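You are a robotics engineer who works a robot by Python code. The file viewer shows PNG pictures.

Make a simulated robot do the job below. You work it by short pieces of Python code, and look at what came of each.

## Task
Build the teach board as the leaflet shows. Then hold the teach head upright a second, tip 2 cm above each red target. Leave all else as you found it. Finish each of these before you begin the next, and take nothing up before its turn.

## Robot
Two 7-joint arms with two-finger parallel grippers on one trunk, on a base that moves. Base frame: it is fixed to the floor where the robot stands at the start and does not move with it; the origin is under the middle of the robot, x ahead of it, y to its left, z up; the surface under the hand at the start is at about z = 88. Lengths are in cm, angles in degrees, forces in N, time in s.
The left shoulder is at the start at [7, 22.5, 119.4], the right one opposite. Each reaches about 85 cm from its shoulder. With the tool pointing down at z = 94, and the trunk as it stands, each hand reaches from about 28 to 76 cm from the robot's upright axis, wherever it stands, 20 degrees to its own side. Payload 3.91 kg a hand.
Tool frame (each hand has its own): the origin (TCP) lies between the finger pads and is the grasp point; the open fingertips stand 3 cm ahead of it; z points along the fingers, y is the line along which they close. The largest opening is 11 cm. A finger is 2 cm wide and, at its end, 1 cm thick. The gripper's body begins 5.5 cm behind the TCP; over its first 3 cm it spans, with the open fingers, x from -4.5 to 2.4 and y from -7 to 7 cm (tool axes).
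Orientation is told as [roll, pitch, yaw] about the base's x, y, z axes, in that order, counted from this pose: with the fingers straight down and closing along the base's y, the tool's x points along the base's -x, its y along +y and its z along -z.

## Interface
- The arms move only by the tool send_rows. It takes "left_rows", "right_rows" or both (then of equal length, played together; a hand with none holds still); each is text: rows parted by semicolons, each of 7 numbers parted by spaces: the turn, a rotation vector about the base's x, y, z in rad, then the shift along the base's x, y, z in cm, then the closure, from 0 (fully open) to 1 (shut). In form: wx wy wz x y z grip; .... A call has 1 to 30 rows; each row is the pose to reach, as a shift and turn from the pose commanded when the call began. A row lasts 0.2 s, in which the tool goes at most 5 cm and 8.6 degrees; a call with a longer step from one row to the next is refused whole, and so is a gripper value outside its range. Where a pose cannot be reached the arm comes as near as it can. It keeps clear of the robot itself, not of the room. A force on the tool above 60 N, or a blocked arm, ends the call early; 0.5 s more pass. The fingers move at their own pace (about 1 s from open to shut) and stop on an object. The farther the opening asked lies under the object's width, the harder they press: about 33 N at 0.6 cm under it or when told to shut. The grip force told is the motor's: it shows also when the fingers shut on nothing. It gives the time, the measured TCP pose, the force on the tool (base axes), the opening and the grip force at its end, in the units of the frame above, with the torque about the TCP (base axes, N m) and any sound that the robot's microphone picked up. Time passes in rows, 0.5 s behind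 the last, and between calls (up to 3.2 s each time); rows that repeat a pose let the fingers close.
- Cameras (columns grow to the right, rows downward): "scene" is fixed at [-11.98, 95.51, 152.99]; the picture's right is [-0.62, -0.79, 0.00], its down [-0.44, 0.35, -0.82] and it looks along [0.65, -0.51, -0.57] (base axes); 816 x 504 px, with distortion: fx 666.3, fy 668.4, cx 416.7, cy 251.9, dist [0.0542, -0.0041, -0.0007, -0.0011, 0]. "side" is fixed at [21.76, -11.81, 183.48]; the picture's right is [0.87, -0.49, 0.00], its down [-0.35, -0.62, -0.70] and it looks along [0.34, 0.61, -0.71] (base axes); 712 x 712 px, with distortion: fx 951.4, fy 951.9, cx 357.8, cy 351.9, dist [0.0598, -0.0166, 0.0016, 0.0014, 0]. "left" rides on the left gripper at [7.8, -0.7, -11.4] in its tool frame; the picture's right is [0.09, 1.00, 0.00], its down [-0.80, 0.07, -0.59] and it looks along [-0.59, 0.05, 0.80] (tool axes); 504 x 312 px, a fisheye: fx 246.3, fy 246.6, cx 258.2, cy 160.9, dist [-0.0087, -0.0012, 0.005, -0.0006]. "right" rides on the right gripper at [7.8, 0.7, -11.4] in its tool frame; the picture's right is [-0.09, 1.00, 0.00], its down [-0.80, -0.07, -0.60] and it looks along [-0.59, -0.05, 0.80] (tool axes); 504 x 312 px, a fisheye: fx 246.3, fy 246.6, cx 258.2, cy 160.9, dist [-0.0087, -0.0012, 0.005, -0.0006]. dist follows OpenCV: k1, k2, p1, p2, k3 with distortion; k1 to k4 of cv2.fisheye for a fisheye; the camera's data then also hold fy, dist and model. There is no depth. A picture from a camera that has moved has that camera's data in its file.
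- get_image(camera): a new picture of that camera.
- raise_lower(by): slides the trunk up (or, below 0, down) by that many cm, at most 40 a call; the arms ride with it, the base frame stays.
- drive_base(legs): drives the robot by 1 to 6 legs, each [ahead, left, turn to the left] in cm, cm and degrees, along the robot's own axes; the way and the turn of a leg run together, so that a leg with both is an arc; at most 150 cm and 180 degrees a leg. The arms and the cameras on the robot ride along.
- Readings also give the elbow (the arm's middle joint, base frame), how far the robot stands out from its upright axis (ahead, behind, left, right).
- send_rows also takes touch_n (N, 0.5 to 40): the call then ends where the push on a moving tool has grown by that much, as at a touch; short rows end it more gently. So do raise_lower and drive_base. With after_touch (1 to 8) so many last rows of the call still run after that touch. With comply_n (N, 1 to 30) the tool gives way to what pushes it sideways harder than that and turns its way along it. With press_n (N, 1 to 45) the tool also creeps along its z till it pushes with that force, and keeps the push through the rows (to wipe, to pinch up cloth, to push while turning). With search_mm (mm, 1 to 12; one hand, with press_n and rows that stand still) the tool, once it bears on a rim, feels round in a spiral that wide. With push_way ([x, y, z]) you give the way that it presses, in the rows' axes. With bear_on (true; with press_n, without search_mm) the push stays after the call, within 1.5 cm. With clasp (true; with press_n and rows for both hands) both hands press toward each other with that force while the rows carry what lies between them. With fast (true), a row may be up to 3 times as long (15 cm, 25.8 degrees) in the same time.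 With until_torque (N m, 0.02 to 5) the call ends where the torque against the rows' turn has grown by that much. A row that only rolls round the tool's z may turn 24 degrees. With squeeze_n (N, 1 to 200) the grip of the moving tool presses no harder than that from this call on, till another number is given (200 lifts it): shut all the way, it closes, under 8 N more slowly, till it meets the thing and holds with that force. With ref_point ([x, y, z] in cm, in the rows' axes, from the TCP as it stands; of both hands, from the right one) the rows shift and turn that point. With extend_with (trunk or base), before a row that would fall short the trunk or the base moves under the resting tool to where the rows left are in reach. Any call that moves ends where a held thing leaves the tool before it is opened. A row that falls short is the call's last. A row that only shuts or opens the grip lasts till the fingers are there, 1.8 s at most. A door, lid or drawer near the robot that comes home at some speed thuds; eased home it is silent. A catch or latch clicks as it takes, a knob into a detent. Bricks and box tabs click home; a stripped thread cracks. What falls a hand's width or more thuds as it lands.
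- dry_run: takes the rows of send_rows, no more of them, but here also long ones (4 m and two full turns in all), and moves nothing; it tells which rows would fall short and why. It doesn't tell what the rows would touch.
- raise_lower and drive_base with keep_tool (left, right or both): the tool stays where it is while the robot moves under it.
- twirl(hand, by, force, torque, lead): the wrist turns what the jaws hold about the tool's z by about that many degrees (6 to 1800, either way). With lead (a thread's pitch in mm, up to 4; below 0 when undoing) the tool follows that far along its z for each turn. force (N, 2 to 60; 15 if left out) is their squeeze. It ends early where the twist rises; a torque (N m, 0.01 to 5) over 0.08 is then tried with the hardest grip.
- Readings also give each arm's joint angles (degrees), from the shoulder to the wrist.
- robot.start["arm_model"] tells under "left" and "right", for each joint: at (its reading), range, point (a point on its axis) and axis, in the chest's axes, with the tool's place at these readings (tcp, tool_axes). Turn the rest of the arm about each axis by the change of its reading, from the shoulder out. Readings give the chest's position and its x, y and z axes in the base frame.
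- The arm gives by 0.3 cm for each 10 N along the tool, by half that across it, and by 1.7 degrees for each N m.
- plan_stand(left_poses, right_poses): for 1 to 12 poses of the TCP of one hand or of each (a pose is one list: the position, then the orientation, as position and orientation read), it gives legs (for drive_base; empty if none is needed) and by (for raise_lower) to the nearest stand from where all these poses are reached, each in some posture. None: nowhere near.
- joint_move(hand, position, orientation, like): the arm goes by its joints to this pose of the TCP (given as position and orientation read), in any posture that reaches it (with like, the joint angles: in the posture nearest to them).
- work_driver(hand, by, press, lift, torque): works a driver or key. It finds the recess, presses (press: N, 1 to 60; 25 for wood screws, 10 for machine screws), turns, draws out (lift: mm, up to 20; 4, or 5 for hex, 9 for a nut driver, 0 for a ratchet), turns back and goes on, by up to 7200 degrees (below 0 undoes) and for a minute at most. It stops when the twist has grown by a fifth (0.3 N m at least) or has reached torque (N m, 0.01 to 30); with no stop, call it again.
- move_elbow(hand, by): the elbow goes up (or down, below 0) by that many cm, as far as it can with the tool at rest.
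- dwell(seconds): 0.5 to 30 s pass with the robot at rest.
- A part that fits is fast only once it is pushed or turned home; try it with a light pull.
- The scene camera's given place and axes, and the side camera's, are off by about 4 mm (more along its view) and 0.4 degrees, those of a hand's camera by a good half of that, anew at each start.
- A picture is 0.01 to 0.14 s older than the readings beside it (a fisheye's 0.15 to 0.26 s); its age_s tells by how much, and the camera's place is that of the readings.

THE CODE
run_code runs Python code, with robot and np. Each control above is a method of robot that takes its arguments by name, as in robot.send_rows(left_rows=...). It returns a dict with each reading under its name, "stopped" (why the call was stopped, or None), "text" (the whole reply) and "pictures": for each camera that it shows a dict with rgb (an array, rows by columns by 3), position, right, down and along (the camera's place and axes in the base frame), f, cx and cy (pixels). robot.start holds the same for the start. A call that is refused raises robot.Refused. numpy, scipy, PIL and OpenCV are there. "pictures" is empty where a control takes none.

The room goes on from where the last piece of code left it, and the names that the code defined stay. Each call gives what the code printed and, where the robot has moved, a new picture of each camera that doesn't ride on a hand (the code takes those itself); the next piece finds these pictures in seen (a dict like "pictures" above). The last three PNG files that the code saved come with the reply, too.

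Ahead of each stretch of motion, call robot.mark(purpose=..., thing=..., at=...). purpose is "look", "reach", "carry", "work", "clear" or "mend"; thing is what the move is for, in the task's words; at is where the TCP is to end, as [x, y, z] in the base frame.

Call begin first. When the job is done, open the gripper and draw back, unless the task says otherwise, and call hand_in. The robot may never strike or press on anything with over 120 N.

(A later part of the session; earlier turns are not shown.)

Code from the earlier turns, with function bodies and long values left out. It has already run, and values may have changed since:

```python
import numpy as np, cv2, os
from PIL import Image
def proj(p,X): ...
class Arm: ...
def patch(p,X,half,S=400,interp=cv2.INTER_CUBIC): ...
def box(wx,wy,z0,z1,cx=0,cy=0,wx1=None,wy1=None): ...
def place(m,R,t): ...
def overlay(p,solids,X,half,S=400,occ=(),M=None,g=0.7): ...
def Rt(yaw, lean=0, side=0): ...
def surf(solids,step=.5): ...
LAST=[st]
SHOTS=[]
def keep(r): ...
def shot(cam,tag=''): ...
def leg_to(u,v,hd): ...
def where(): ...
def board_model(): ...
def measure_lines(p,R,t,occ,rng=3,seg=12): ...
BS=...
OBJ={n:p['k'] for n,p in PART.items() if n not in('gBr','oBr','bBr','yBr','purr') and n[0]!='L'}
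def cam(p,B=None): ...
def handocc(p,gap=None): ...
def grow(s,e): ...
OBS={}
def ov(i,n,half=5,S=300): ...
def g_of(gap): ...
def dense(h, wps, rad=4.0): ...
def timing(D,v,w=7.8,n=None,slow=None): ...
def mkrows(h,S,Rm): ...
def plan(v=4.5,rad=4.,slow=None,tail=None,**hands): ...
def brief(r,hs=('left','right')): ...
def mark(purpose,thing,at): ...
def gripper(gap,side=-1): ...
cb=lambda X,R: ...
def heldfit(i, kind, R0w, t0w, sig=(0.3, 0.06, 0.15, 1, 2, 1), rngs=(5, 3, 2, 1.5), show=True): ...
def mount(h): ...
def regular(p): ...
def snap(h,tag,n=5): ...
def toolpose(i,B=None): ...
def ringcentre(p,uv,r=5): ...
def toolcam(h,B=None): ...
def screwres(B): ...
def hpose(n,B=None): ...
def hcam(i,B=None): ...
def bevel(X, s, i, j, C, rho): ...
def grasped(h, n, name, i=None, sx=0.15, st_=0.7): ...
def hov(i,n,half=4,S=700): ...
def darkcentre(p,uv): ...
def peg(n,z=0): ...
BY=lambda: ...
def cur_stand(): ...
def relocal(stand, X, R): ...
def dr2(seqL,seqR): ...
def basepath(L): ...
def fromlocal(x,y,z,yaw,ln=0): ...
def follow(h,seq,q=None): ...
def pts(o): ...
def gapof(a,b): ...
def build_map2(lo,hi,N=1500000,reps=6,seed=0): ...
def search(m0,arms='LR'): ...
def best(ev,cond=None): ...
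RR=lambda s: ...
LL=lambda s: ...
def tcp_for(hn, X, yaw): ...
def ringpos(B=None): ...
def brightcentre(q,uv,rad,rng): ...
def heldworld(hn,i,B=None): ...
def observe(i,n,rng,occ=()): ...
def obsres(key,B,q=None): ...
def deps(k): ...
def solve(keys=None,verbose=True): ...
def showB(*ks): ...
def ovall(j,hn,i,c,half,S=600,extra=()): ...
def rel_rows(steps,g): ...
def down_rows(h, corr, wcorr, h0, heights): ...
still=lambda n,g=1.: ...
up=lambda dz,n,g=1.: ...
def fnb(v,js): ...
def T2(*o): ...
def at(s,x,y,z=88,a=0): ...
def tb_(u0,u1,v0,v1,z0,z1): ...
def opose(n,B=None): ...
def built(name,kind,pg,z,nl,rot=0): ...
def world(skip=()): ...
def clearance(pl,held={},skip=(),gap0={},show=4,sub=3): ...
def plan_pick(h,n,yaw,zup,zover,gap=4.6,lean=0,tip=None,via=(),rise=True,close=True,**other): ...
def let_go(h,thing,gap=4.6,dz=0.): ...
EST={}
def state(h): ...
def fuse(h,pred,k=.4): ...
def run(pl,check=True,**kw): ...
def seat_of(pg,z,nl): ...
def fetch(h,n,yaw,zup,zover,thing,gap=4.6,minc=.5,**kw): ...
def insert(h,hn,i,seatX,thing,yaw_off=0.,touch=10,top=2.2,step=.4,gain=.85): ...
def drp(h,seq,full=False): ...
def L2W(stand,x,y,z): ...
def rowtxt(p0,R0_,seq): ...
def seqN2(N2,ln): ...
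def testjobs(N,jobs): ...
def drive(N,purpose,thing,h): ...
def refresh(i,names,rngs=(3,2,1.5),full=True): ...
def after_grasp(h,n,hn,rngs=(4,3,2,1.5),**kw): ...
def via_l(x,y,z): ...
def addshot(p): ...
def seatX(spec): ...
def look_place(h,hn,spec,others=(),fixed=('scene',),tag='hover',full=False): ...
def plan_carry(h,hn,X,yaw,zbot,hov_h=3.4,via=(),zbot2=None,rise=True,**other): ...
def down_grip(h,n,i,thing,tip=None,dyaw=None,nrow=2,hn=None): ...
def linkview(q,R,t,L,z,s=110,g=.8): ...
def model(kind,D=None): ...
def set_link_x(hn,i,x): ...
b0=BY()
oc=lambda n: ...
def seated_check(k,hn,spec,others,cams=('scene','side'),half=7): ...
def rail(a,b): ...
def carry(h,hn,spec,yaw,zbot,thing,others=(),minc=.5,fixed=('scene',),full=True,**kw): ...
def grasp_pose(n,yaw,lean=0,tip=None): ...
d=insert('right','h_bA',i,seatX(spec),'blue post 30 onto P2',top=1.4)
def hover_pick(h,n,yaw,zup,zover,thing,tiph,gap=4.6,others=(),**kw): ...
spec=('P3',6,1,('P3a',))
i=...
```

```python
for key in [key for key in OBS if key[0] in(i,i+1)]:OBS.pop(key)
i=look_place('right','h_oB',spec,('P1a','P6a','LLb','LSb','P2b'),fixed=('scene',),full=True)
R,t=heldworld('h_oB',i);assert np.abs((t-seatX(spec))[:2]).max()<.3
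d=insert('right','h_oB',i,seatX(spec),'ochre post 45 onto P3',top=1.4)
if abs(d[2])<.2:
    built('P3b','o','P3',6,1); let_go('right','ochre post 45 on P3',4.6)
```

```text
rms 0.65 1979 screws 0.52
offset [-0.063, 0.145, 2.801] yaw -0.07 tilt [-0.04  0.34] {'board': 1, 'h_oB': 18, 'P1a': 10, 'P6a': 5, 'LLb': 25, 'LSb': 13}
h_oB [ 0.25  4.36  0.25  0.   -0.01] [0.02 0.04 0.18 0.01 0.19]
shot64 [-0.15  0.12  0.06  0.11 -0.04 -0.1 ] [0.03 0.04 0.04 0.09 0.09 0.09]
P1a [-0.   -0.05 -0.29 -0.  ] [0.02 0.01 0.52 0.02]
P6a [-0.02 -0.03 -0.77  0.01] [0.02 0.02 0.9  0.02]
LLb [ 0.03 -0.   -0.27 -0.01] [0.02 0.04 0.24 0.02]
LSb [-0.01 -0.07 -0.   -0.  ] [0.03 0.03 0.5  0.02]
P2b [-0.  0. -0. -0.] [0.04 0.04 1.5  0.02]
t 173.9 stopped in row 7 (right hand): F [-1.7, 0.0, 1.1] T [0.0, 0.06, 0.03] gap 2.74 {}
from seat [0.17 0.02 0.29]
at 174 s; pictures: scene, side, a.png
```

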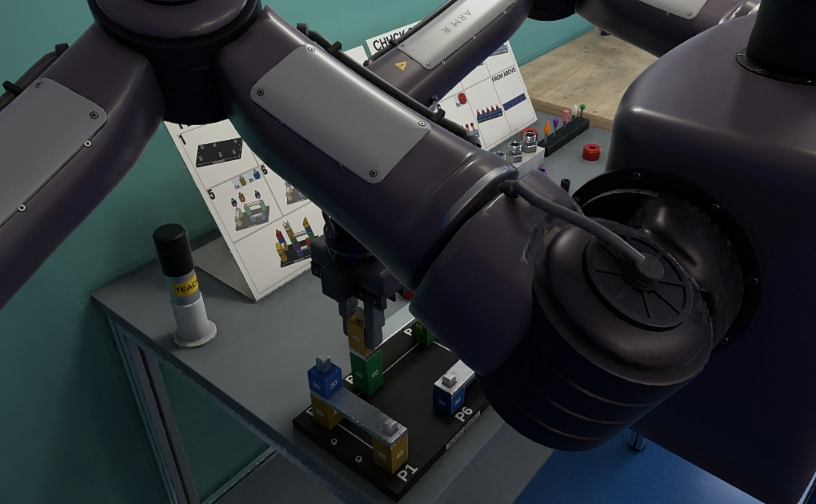

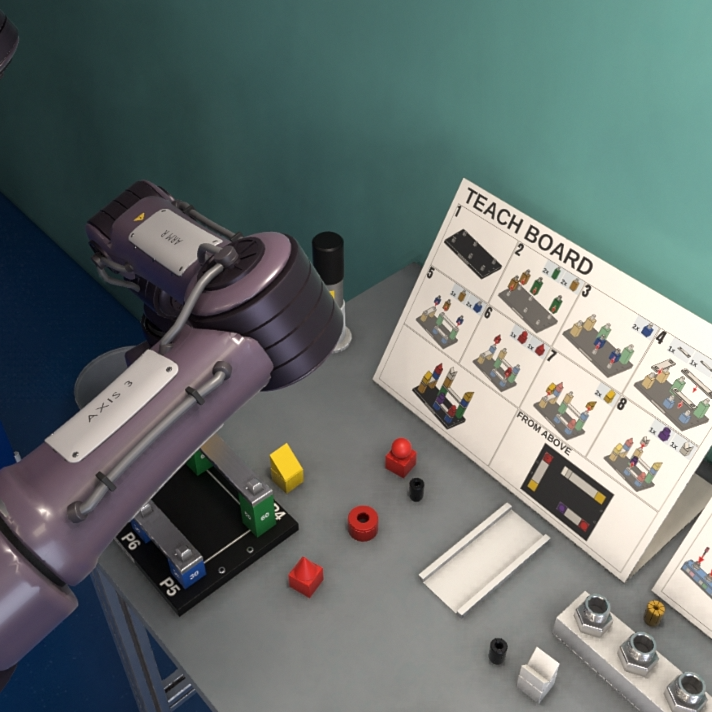

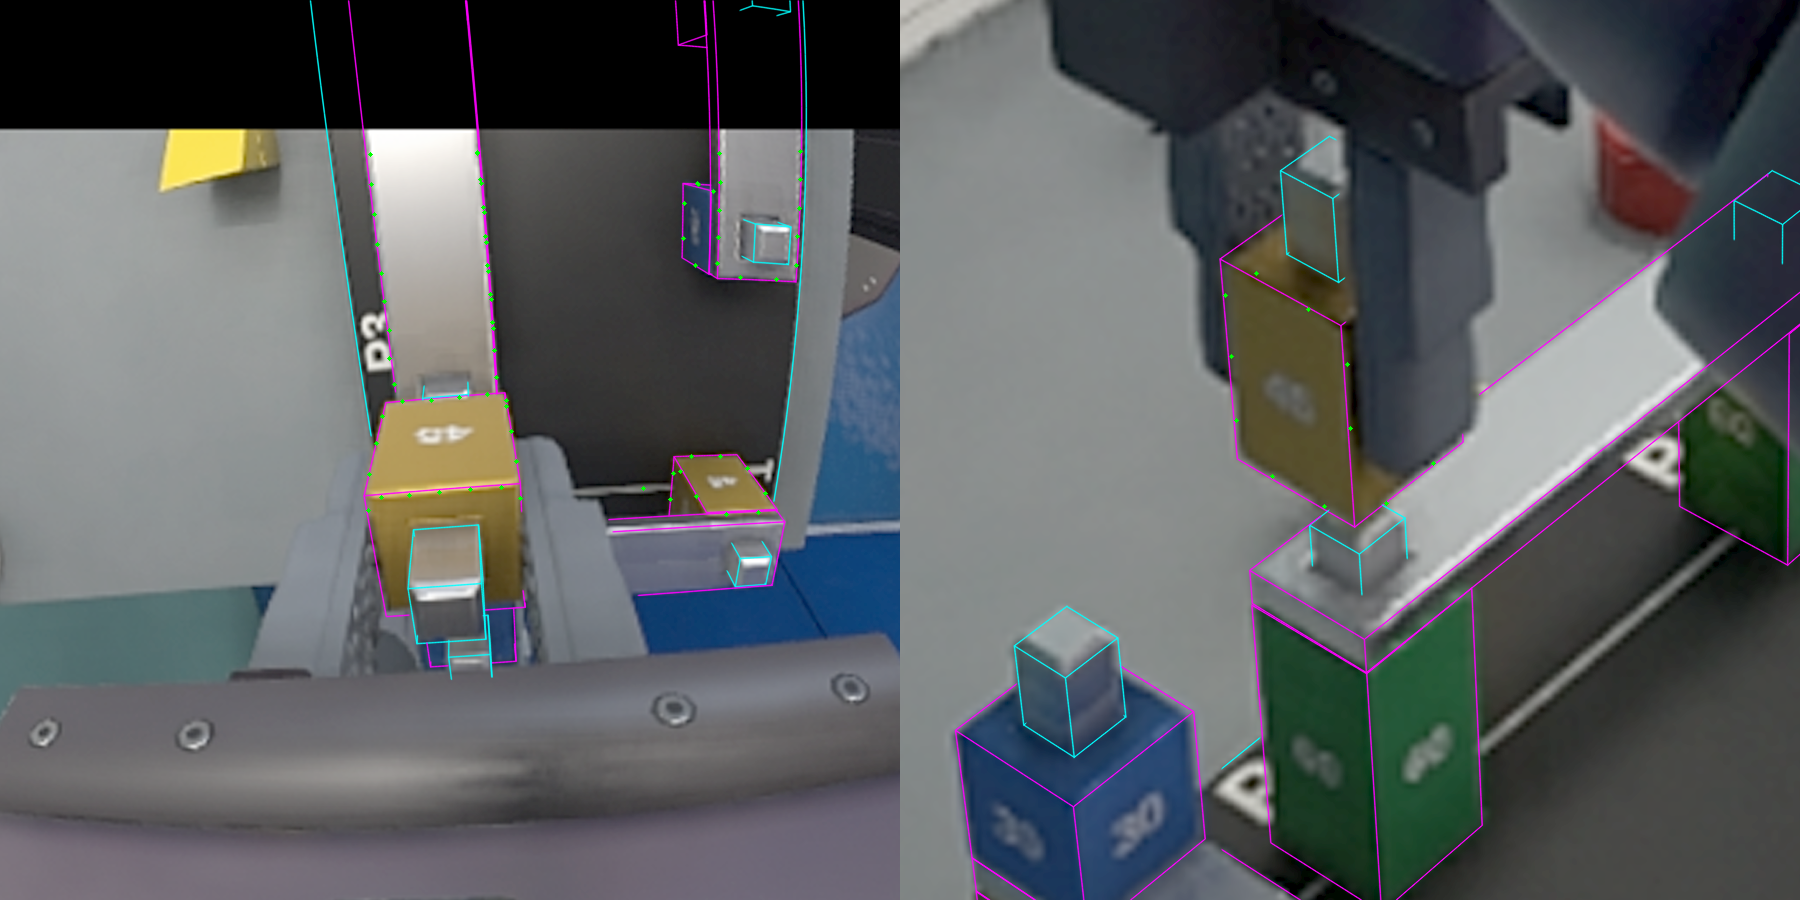

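```python
k=snap('right','oB seated');seated_check(k,'h_oB',spec,('P1a','P6a','LLb','LSb'),cams=('scene',),half=5)
j=snap('scene','oB seated',8);X=seatX(spec);Rb,_=opose('board')
Image.fromarray(overlay(cam(SHOTS[j]),place(model('o'),Rb,X)+place(model('L12'),*opose('LLb')),X+[0,0,1.5],5,800,g=.6)).save('b.png')
```

```text
offset [ 0.075 -0.056  0.145] {'board': 2, 'P1a': 11, 'P6a': 6, 'LLb': 17, 'LSb': 18}
shot66 [-0.13 -0.04 -0.15  0.03 -0.13  0.02] [0.02 0.03 0.03 0.08 0.09 0.08]
at 174 s; pictures: a.png, b.png
```

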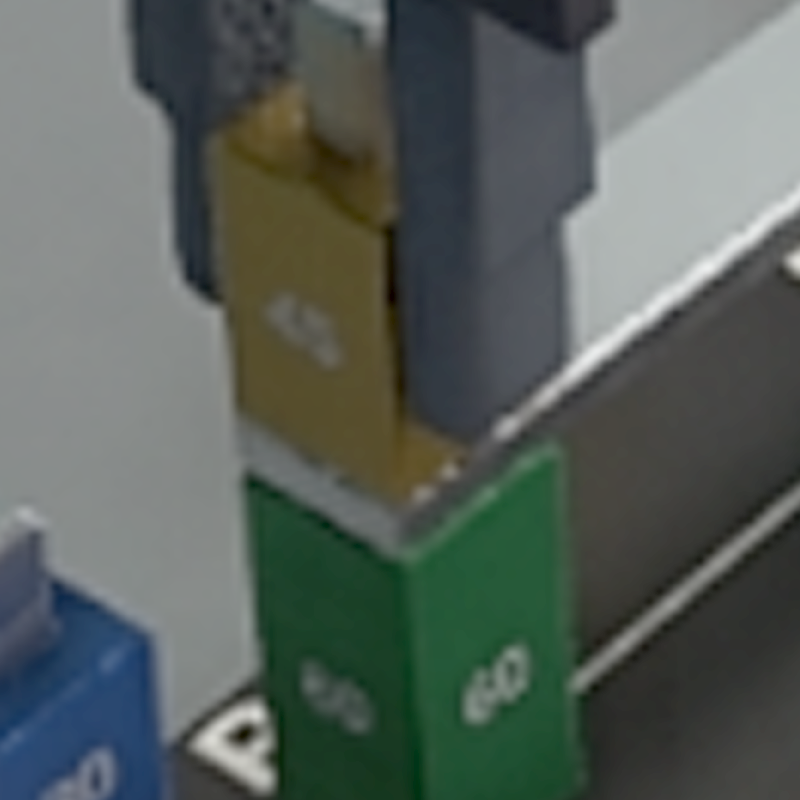

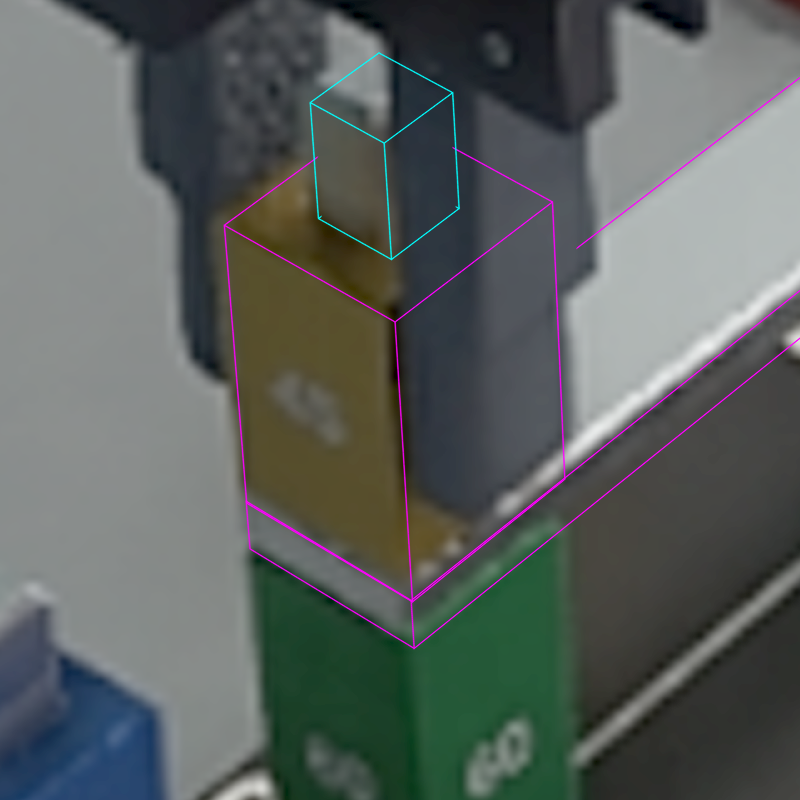

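```python
EST['right']=toolpose(k)[0]
built('P3b','o','P3',6,1); let_go('right','ochre post 45 on P3',4.6)
i=fetch('right','bB',BS['bB'][2]-270,108.0,98.5,'blue post 30 for P4',gap=4.6)
```

```text
t 174.6 stopped: None {'left_mean force': [-0.14, 0.3, 0.09], 'right_mean force': [-0.55, 0.01, 0.4], "right joints allow a turn about the tool's z of": [80.0, -180.0]}
  right [40.6, 62.56, 100.65] [0.1, 0.3, 102.5] F [-0.6, -0.8, -0.2] T [-0.02, -0.01, 0.01] gap 4.64 0.1 q [107, -1, -112, 92, -67, 16, 92]
clearance [('table', (0.56, 21.0)), ('P3b', (0.79, 2.0)), ('bB', (0.9, 21.0)), ('LLb', (1.51, 0.0))]
  off [-0.02 -0.08 -0.05]
t 180.7 stopped: None {"right joints allow a turn about the tool's z of": [220.0, -130.0]}
  right [52.68, 3.7, 91.51] [-0.1, -0.2, 148.0] F [-0.3, -0.6, 0.4] T [0.0, -0.03, 0.0] gap 2.71 32.5 q [101, 75, -126, 79, -65, 8, -42]
h_bB start [-0.01  3.63  0.34  0.    0.  ] y was -0.08 rot 270
h_bB [-0.29  3.64  0.44  0.   -0.01] [0.03 0.06 0.24 0.01 0.19]
at 181 s; pictures: scene, side, b.png
```

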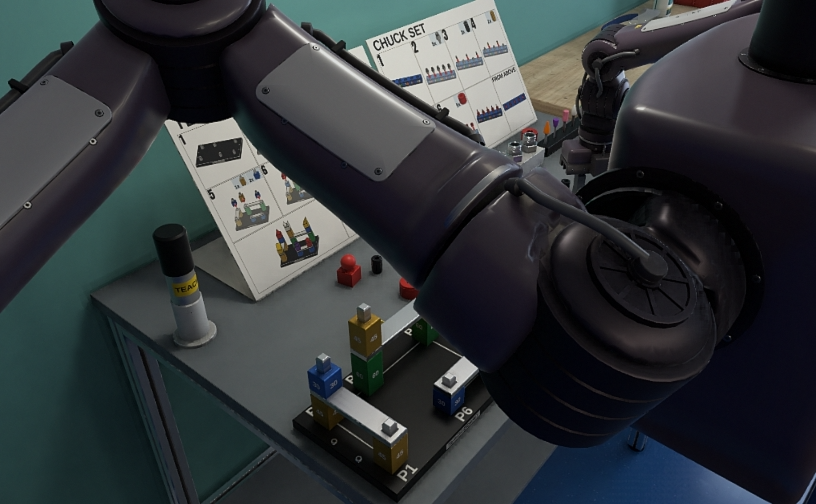

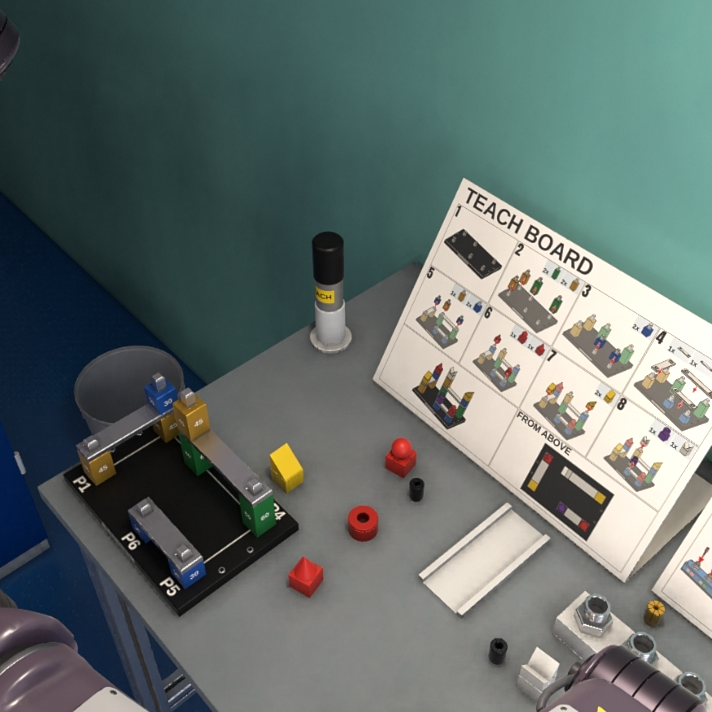

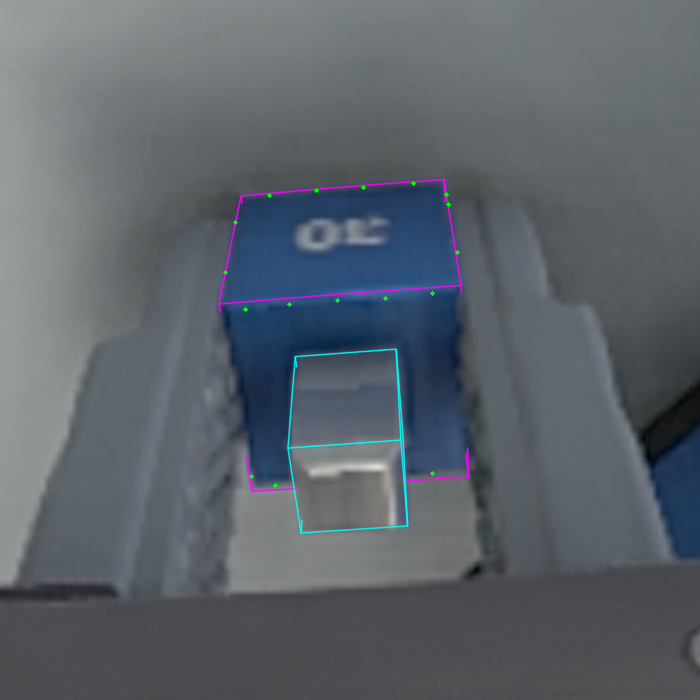

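```python
spec=('P4',6,1,('P4a',))
i=carry('right','h_bB',spec,b0-180,96.0,'blue post 30 onto P4',others=('P4a','P3a','P3b','P5a','P6a','LLb'),fixed=(),hov_h=2.6,zbot2=100.8)
```

```text
clearance [('table', (-0.12, 0.0)), ('P4a', (1.62, 16.0)), ('LLb', (2.61, 16.0)), ('fixture', (2.72, 0.0)), ('collet3', (3.66, 2.7)), ('yB', (4.37, 5.7)), ('pur', (4.79, 0.0))]
  off [0.12 0.05 0.19]
t 185.0 stopped: None {"right joints allow a turn about the tool's z of": [180.0, -180.0]}
  right [43.33, 50.68, 102.57] [-0.1, -0.2, -167.7] F [0.4, 0.1, -1.1] T [0.01, -0.02, 0.02] gap 2.71 33.0 q [111, 21, -115, 109, -68, 14, -5]
rms 0.65 2158 screws 0.52
offset [0.15, 0.167, 2.586] yaw -0.16 tilt [-0.25 -0.09] {'board': 6, 'h_bB': 17, 'P4a': 10, 'P3a': 12, 'P3b': 20, 'P6a': 2, 'LLb': 41}
h_bB [-0.29  3.64  0.55 -0.    0.02] [0.03 0.05 0.22 0.01 0.18]
shot70 [-0.05  0.18 -0.1  -0.01  0.05 -0.01] [0.03 0.03 0.04 0.09 0.08 0.08]
P4a [ 0.01  0.04  0.3  -0.02] [0.01 0.01 0.24 0.01]
P3a [ 0.05  0.03  0.11 -0.01] [0.01 0.01 0.28 0.01]
P3b [ 0.01 -0.03  0.14 -0.  ] [0.02 0.03 0.82 0.02]
P5a [-0.04 -0.01 -0.2  -0.  ] [0.01 0.01 0.38 0.02]
P6a [-0.02 -0.02 -0.7   0.01] [0.02 0.02 0.84 0.02]
LLb [ 0.04 -0.03 -0.43  0.  ] [0.01 0.03 0.11 0.02]
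at 185 s; pictures: scene, side, a.png
```

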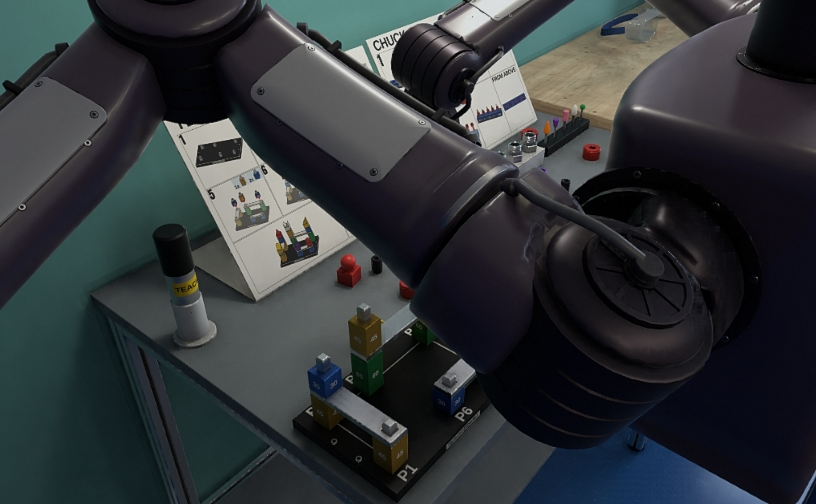

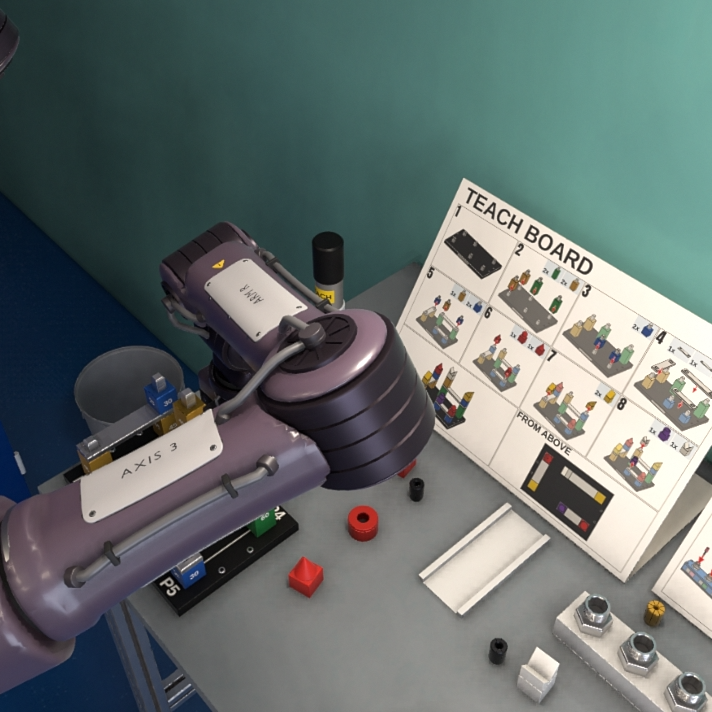

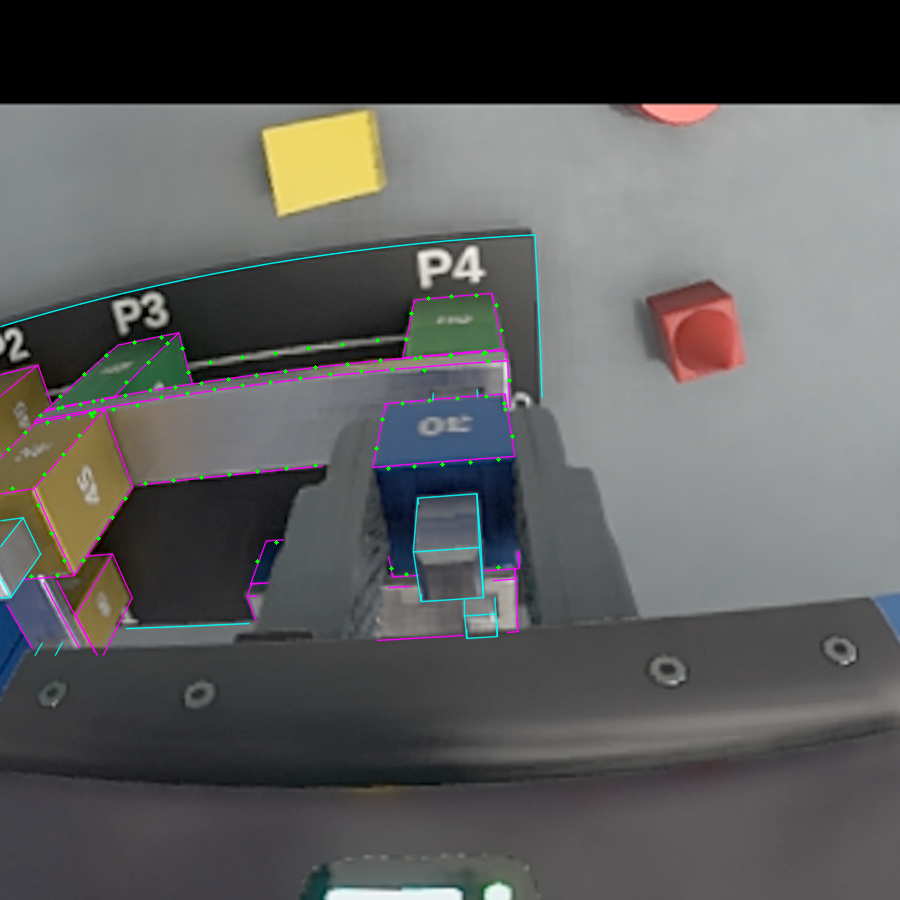

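```python
d=insert('right','h_bB',i,seatX(spec),'blue post 30 onto P4',top=1.4)
if abs(d[2])<.22:
    built('P4b','b','P4',6,1); let_go('right','blue post 30 on P4',4.6)
    pl=plan_pick('right','cone',BS['cone'][2]-90,106.5,99,gap=4.6);c=clearance(dict(pl,S={k:v[:-1] for k,v in pl['S'].items()}),show=7);print(pl['n'],robot.dry_run(**pl['rows'])['text'][:300])
```

```text
t 187.4 stopped in row 7 (right hand): F [-1.5, 1.4, 1.2] T [0.01, 0.03, -0.03] gap 2.71 {}
from seat [ 0.1  -0.07 -0.13]
t 188.5 stopped: None {'left_mean force': [-0.22, -0.07, 0.09], 'right_mean force': [-0.63, 1.03, 1.08], "right joints allow a turn about the tool's z of": [180.0, -180.0]}
  right [43.39, 50.49, 99.72] [0.0, -0.4, -167.2] F [0.1, 0.1, -0.8] T [0.02, 0.01, 0.02] gap 4.64 0.1 q [108, 20, -117, 108, -66, 10, -6]
clearance [('P4b', (-0.12, 4.0)), ('table', (0.43, 10.0)), ('LLb', (0.56, 0.0)), ('cone', (0.63, 9.7)), ('P4a', (1.38, 0.0)), ('board', (2.17, 10.0)), ('pegP4', (4.34, 5.7))]
11 every row is in reach
at 189 s; pictures: scene, side
```

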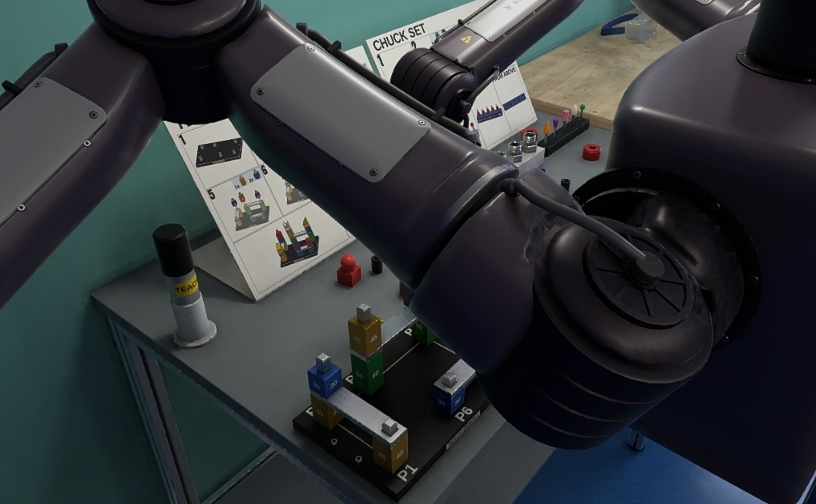

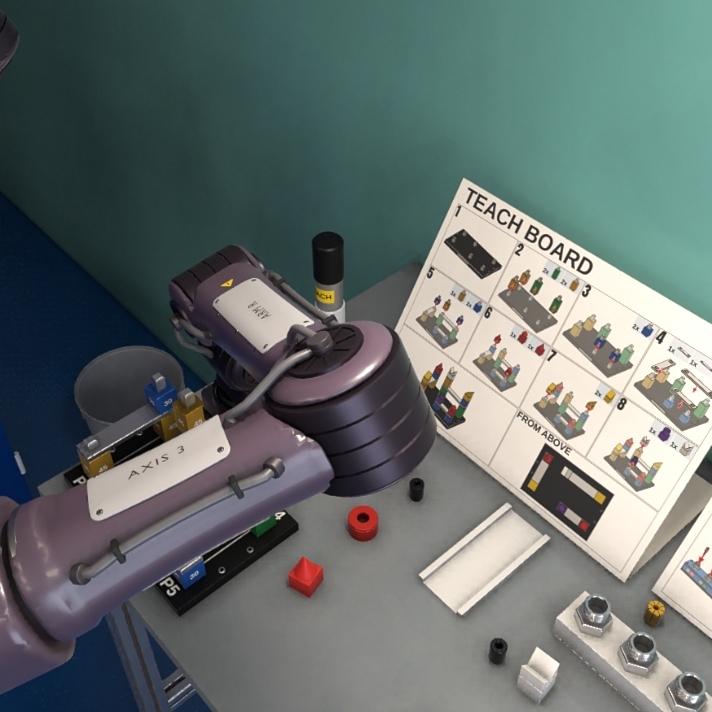

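```python
def tryp(n,yaw,zup,zover,**kw):
    pl=plan_pick('right',n,yaw,zup,zover,**kw);c=clearance(dict(pl,S={k:v[:-1] for k,v in pl['S'].items()}),show=7);print(pl['n'],robot.dry_run(**pl['rows'])['text'][:200]);return pl
for y in(-90,-180):
    pl=tryp('cone',BS['cone'][2]+y,106.0,105.5,gap=4.6)
    pl=tryp('cone',BS['cone'][2]+y,106.0,105.5,gap=4.2)
```

```text
clearance [('table', (0.43, 11.0)), ('LLb', (0.56, 0.0)), ('cone', (0.63, 10.7)), ('P4b', (0.89, 0.0)), ('P4a', (1.38, 0.0)), ('board', (2.17, 11.0)), ('yA', (4.38, 0.0))]
12 every row is in reach
clearance [('table', (0.43, 11.0)), ('cone', (0.53, 10.3)), ('LLb', (0.56, 0.0)), ('P4b', (0.89, 0.0)), ('P4a', (1.38, 0.0)), ('board', (2.36, 10.0)), ('yA', (4.38, 0.0))]
12 every row is in reach
clearance [('table', (0.43, 18.0)), ('LLb', (0.56, 0.0)), ('cone', (0.64, 17.7)), ('P4b', (0.89, 0.0)), ('P4a', (1.38, 0.0)), ('ring1', (3.75, 18.0)), ('board', (4.09, 16.3))]
19 every row is in reach
clearance [('table', (0.43, 18.0)), ('cone', (0.54, 17.3)), ('LLb', (0.56, 0.0)), ('P4b', (0.89, 0.0)), ('P4a', (1.38, 0.0)), ('ring1', (3.95, 18.0)), ('board', (4.15, 18.0))]
19 every row is in reach
at 189 s; pictures: scene, side
```

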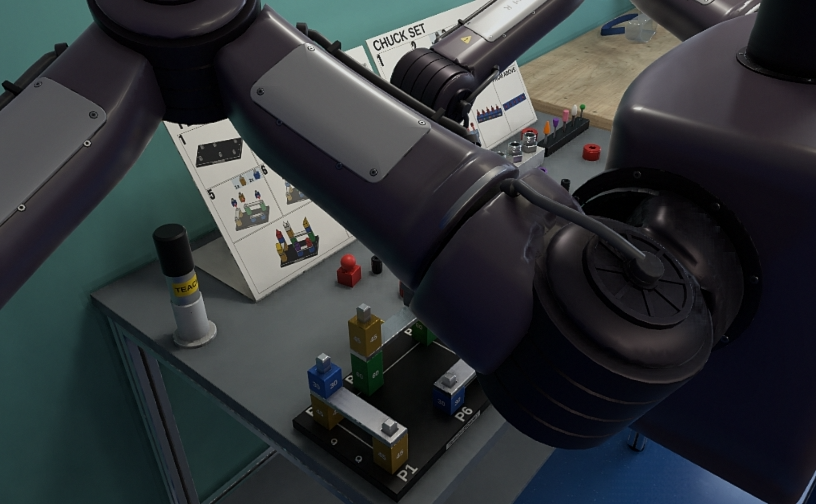

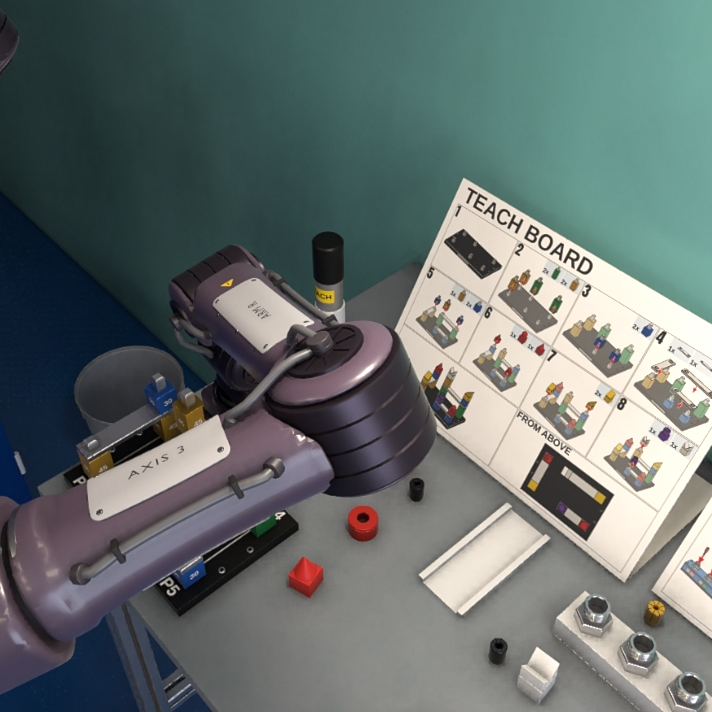

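```python
def bodyclear(X,yaw,skip=()):
    P=surf([box(6.9,14,-8.5,-5.5,cx=-1.05)],.4)@Rt(yaw,0).T+X
    return sorted([(round(float(min((P@e[:,:3].T+e[:,3]).max(1).min() for e in eqs)),2),n) for n,eqs in world(skip).items()])[:3]
for y in(-90,-180):print(y,bodyclear(grasp_pose('cone',BS['cone'][2]+y),BS['cone'][2]+y))
y=-90 if bodyclear(grasp_pose('cone',BS['cone'][2]-90),BS['cone'][2]-90)[0][0]>.6 else -180
print(y)
i=fetch('right','cone',BS['cone'][2]+y,106.0,105.5,'red cone for P2',gap=4.6)
```

```text
-90 [(0.31, 'P4b'), (0.76, 'LLb'), (1.14, 'P4a')]
-180 [(1.93, 'LLb'), (1.98, 'P4b'), (2.03, 'P4a')]
-180
clearance [('table', (0.43, 18.0)), ('LLb', (0.56, 0.0)), ('cone', (0.64, 17.7)), ('P4b', (0.89, 0.0))]
  off [-0.03 -0.07  0.01]
t 193.4 stopped: None {"right joints allow a turn about the tool's z of": [120.0, -230.0]}
  right [44.48, 41.49, 91.44] [0.1, 0.1, 118.2] F [-0.4, -0.5, 0.8] T [0.0, -0.03, -0.04] gap 2.69 33.1 q [97, 36, -121, 109, -63, -3, 54]
h_cone start [-0.06  3.61 -0.03  0.    0.  ] y was -0.07 rot 180
h_cone [-0.13  3.49 -0.1   0.   -0.01] [0.03 0.05 0.24 0.01 0.19]
at 193 s; pictures: scene, side, b.png
```

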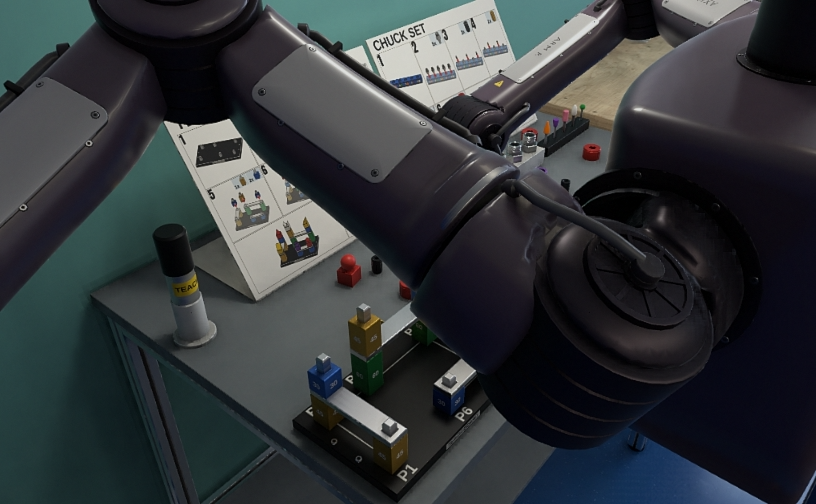

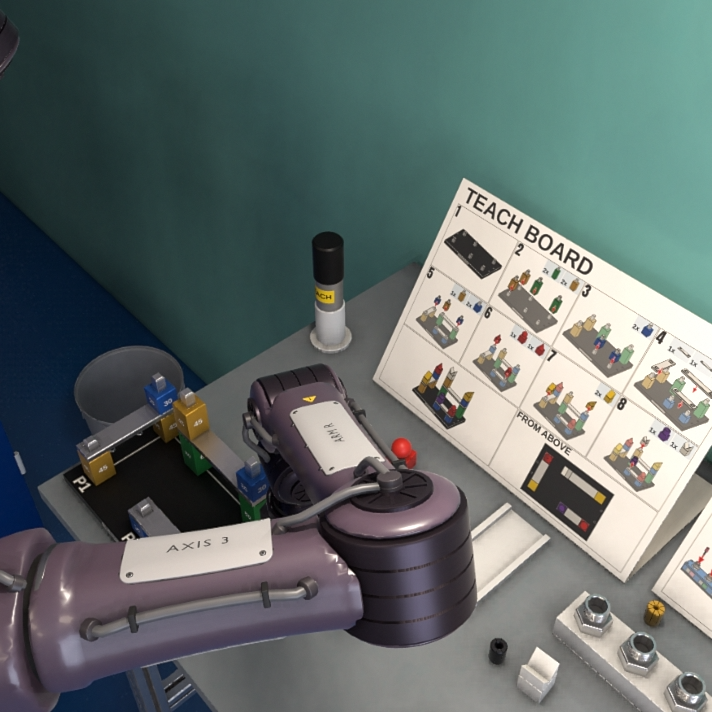

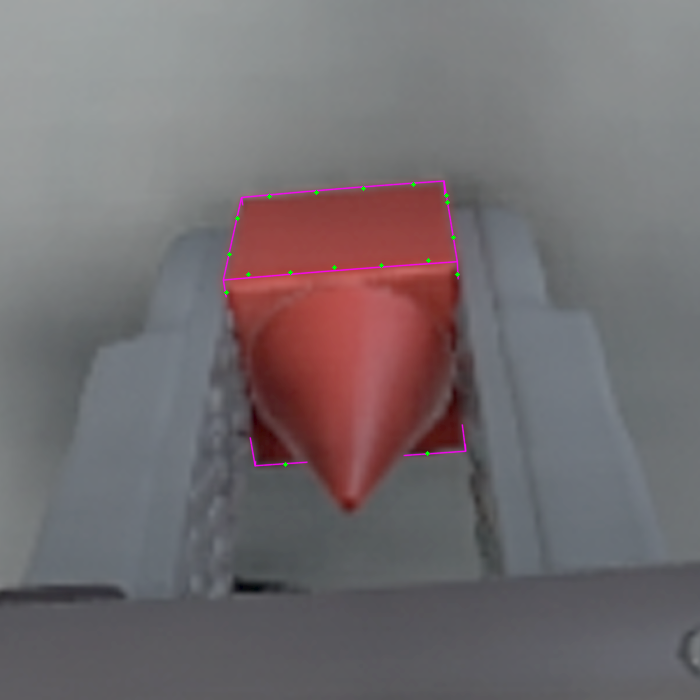

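```python
im,T=patch(hcam(i),hpose('h_cone')[1]+hpose('h_cone')[0]@[0,0,2],4.5,700);Ti=np.linalg.inv(np.vstack([T,[0,0,1]]));uv=(Ti@[349,514,1])[:2]
R,t=hpose('h_cone');zs=np.arange(4,6,.02);e=[np.linalg.norm(proj(hcam(i),t+R@[0,0,z])-uv) for z in zs];print('apex',zs[np.argmin(e)],min(e))
spec=('P2',7.5,1,('P2b',))
i=carry('right','h_cone',spec,b0-270,104.2,'red cone onto P2',others=('P2b','P3b','P1a','LMb','P6a'),fixed=('scene',),hov_h=3.2)
```

```text
apex 5.279999999999973 0.23312164932175583
clearance [('table', (-0.03, 0.0)), ('P2b', (1.4, 14.0)), ('P3b', (1.74, 9.3)), ('LLb', (2.72, 0.0)), ('P4b', (2.75, 0.0)), ('P4a', (2.8, 0.0)), ('board', (4.3, 2.7))]
  off [ 0.07 -0.1  -0.06]
t 197.4 stopped: None {"right joints allow a turn about the tool's z of": [80.0, -80.0]}
  right [38.92, 68.85, 104.29] [-0.2, 0.4, 102.6] F [0.5, 0.9, -1.5] T [-0.02, -0.01, 0.01] gap 2.69 33.3 q [111, -12, -110, 81, -68, 24, 93]
rms 0.65 2261 screws 0.5
offset [-0.042, -0.077, 3.156] yaw 0.22 tilt [-0.11  0.25] {'board': 1, 'h_cone': 14, 'P2b': 11, 'P3b': 12, 'P1a': 9, 'LMb': 29}
h_cone [-0.12  3.48 -0.05  0.   -0.02] [0.02 0.04 0.23 0.01 0.18]
shot72 [-0.06  0.02  0.01 -0.04  0.08  0.05] [0.03 0.03 0.04 0.09 0.08 0.08]
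P2b [ 0.05 -0.08  1.14 -0.  ] [0.02 0.02 1.04 0.02]
P3b [-0.02  0.01  0.44 -0.01] [0.02 0.02 0.47 0.02]
P1a [-0.02 -0.05 -0.07  0.  ] [0.02 0.01 0.47 0.02]
LMb [ 0.01  0.13 -0.01  0.01] [0.03 0.02 0.22 0.02]
P6a [-0.02 -0.03 -0.69  0.01] [0.02 0.02 0.84 0.02]
at 197 s; pictures: scene, side, a.png
```

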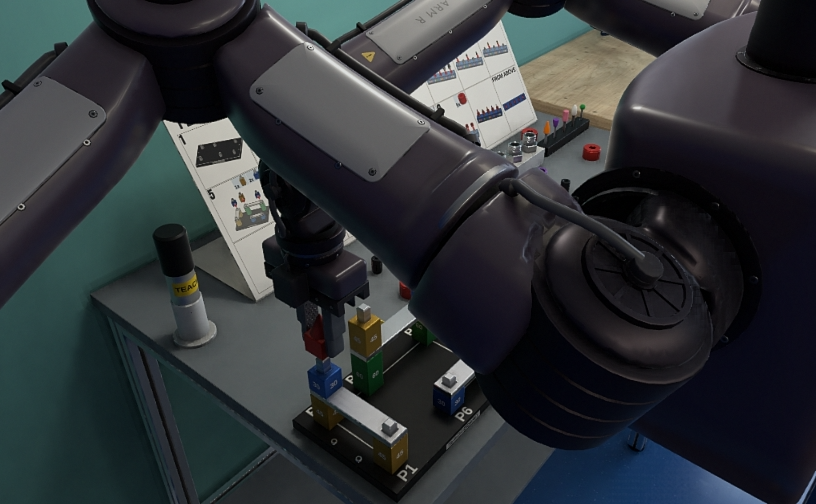

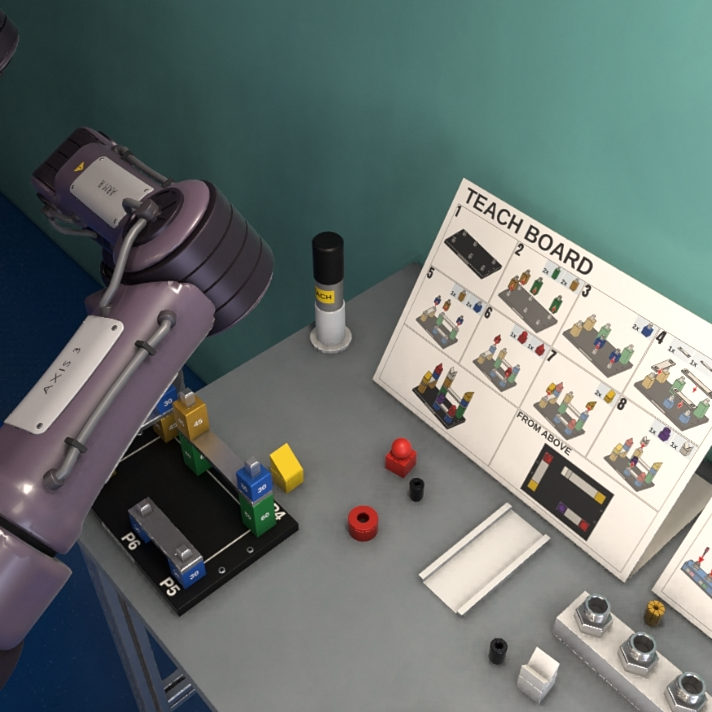

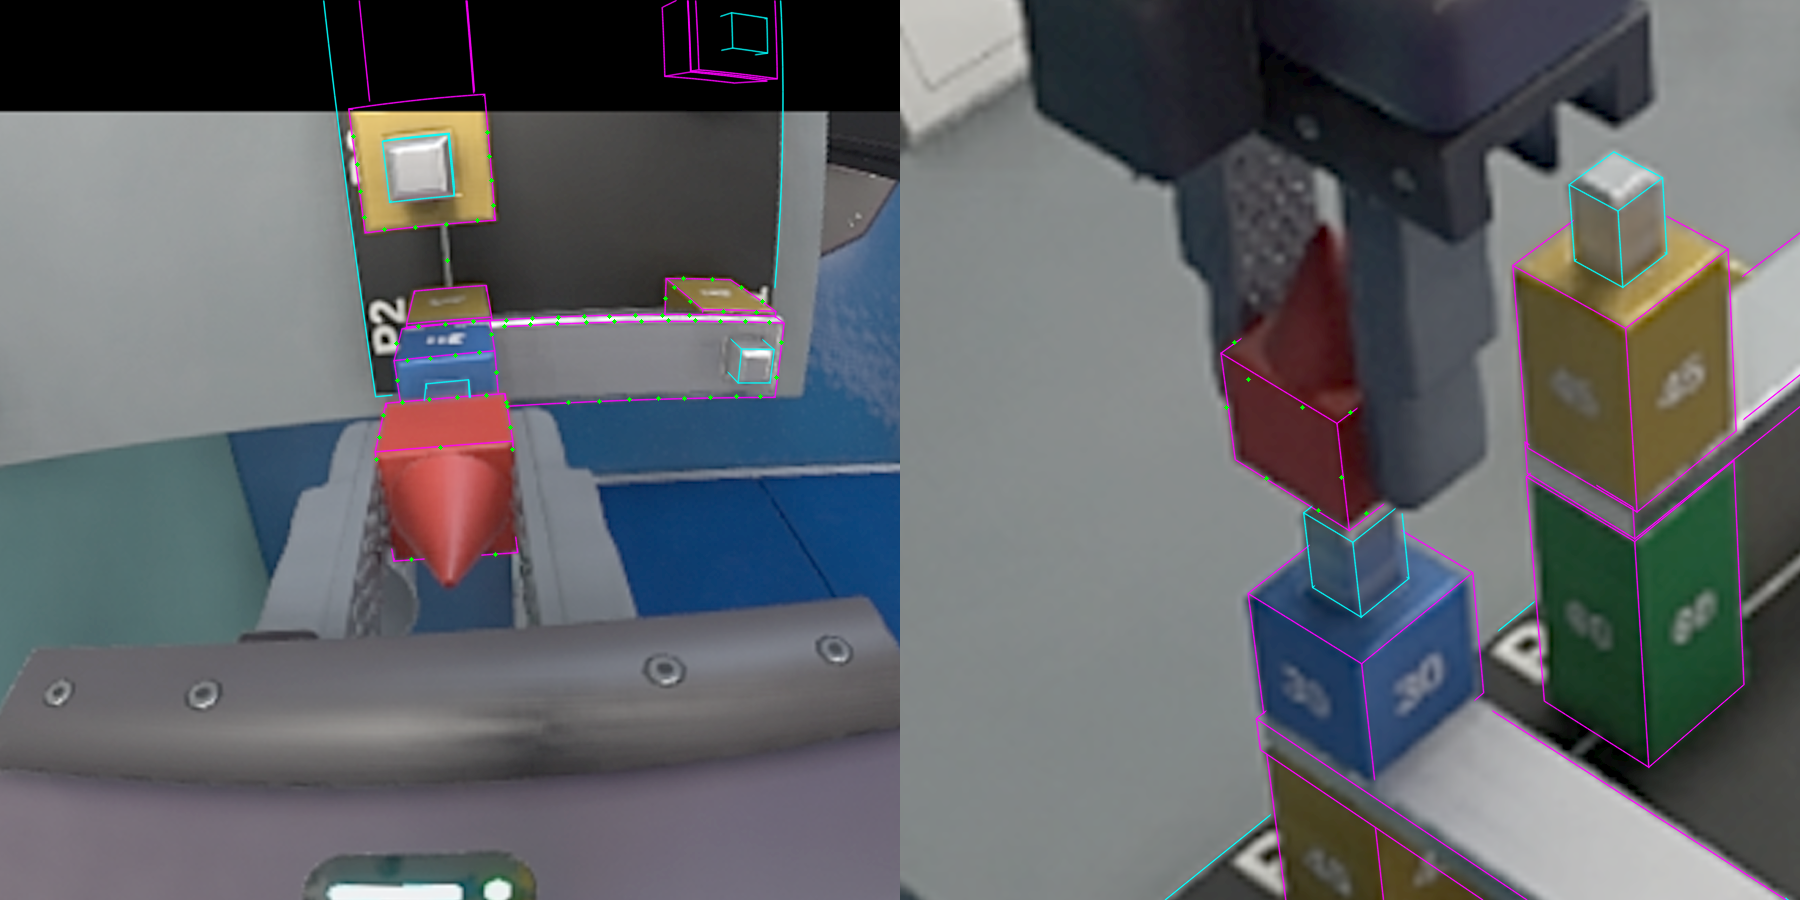

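```python
d=insert('right','h_cone',i,seatX(spec),'red cone onto P2',yaw_off=.4)
if abs(d[2])<.22:
    built('P2c','cone','P2',7.5,1); let_go('right','red cone on P2',4.6)
    for y in(-180,-270):
        pl=tryp('ball',BS['ball'][2]+y,108.2,100,gap=4.6);print(bodyclear(pl['G'],BS['ball'][2]+y))
```

```text
t 199.9 stopped in row 8 (right hand): F [0.5, 0.2, 1.1] T [0.02, 0.04, -0.01] gap 2.69 {}
from seat [-0.07  0.08  0.16]
t 200.6 stopped: None {'left_mean force': [0.1, -0.3, -0.12], 'right_mean force': [0.11, 0.23, 0.87], "right joints allow a turn about the tool's z of": [80.0, -70.0]}
  right [38.87, 68.96, 101.25] [-0.1, 0.4, 102.6] F [-0.2, 0.1, 0.3] T [0.0, 0.02, 0.01] gap 4.55 0.0 q [108, -14, -113, 80, -66, 22, 94]
clearance [('table', (0.41, 21.0)), ('P2c', (0.7, 0.3)), ('P3b', (0.81, 6.3)), ('P2b', (0.85, 0.0)), ('ball', (0.9, 21.0)), ('collet0', (1.2, 21.0)), ('P2a', (2.53, 0.0))]
22 every row is in reach
[(4.07, 'ball'), (5.27, 'yA'), (6.01, 'collet0')]
clearance [('table', (0.41, 14.0)), ('P2c', (0.7, 0.7)), ('P2b', (0.85, 0.0)), ('ball', (0.9, 12.0)), ('P3b', (0.91, 4.3)), ('collet0', (2.13, 14.0)), ('P2a', (2.53, 0.0))]
15 every row is in reach
[(4.07, 'ball'), (4.3, 'leaflet'), (6.01, 'collet0')]
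at 201 s; pictures: scene, side
```

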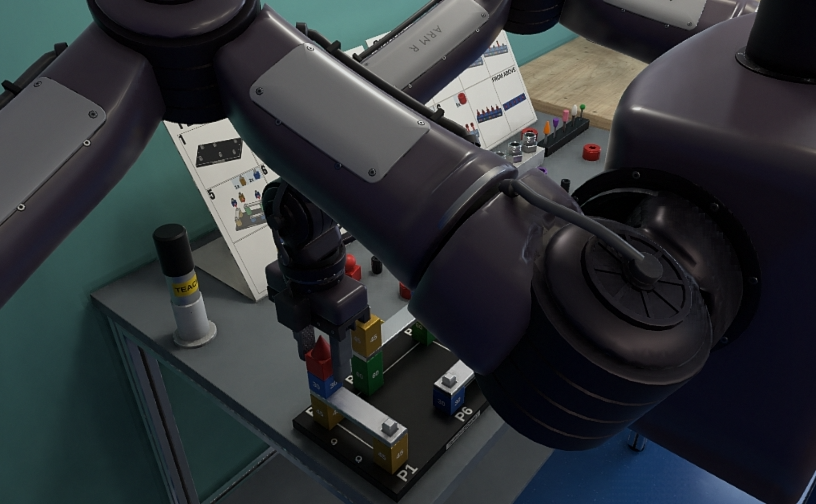

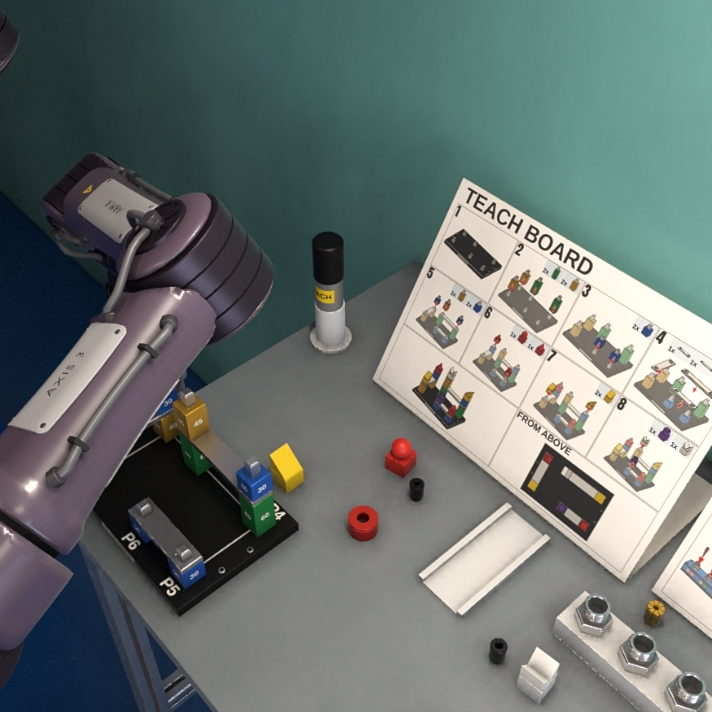

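```python
i=fetch('right','ball',BS['ball'][2]-270,109.0,101,'red ball for P5',gap=4.6)
```

```text
clearance [('table', (0.41, 15.0)), ('P2c', (0.7, 0.3)), ('P2b', (0.85, 0.0)), ('ball', (0.9, 13.0))]
  off [-0.13  0.03 -0.04]
t 205.9 stopped: None {"right joints allow a turn about the tool's z of": [160.0, -220.0]}
  right [62.33, 50.55, 91.37] [0.2, -0.3, 116.3] F [0.3, 0.2, -0.8] T [0.03, 0.01, 0.0] gap 2.69 32.5 q [92, 4, -126, 50, -62, 24, 36]
h_ball start [-0.01  3.53  0.36  0.    0.  ] y was -0.13 rot 270
h_ball [-0.1   3.51  0.31  0.01 -0.07] [0.03 0.06 0.23 0.01 0.19]
at 206 s; pictures: scene, side, b.png
```

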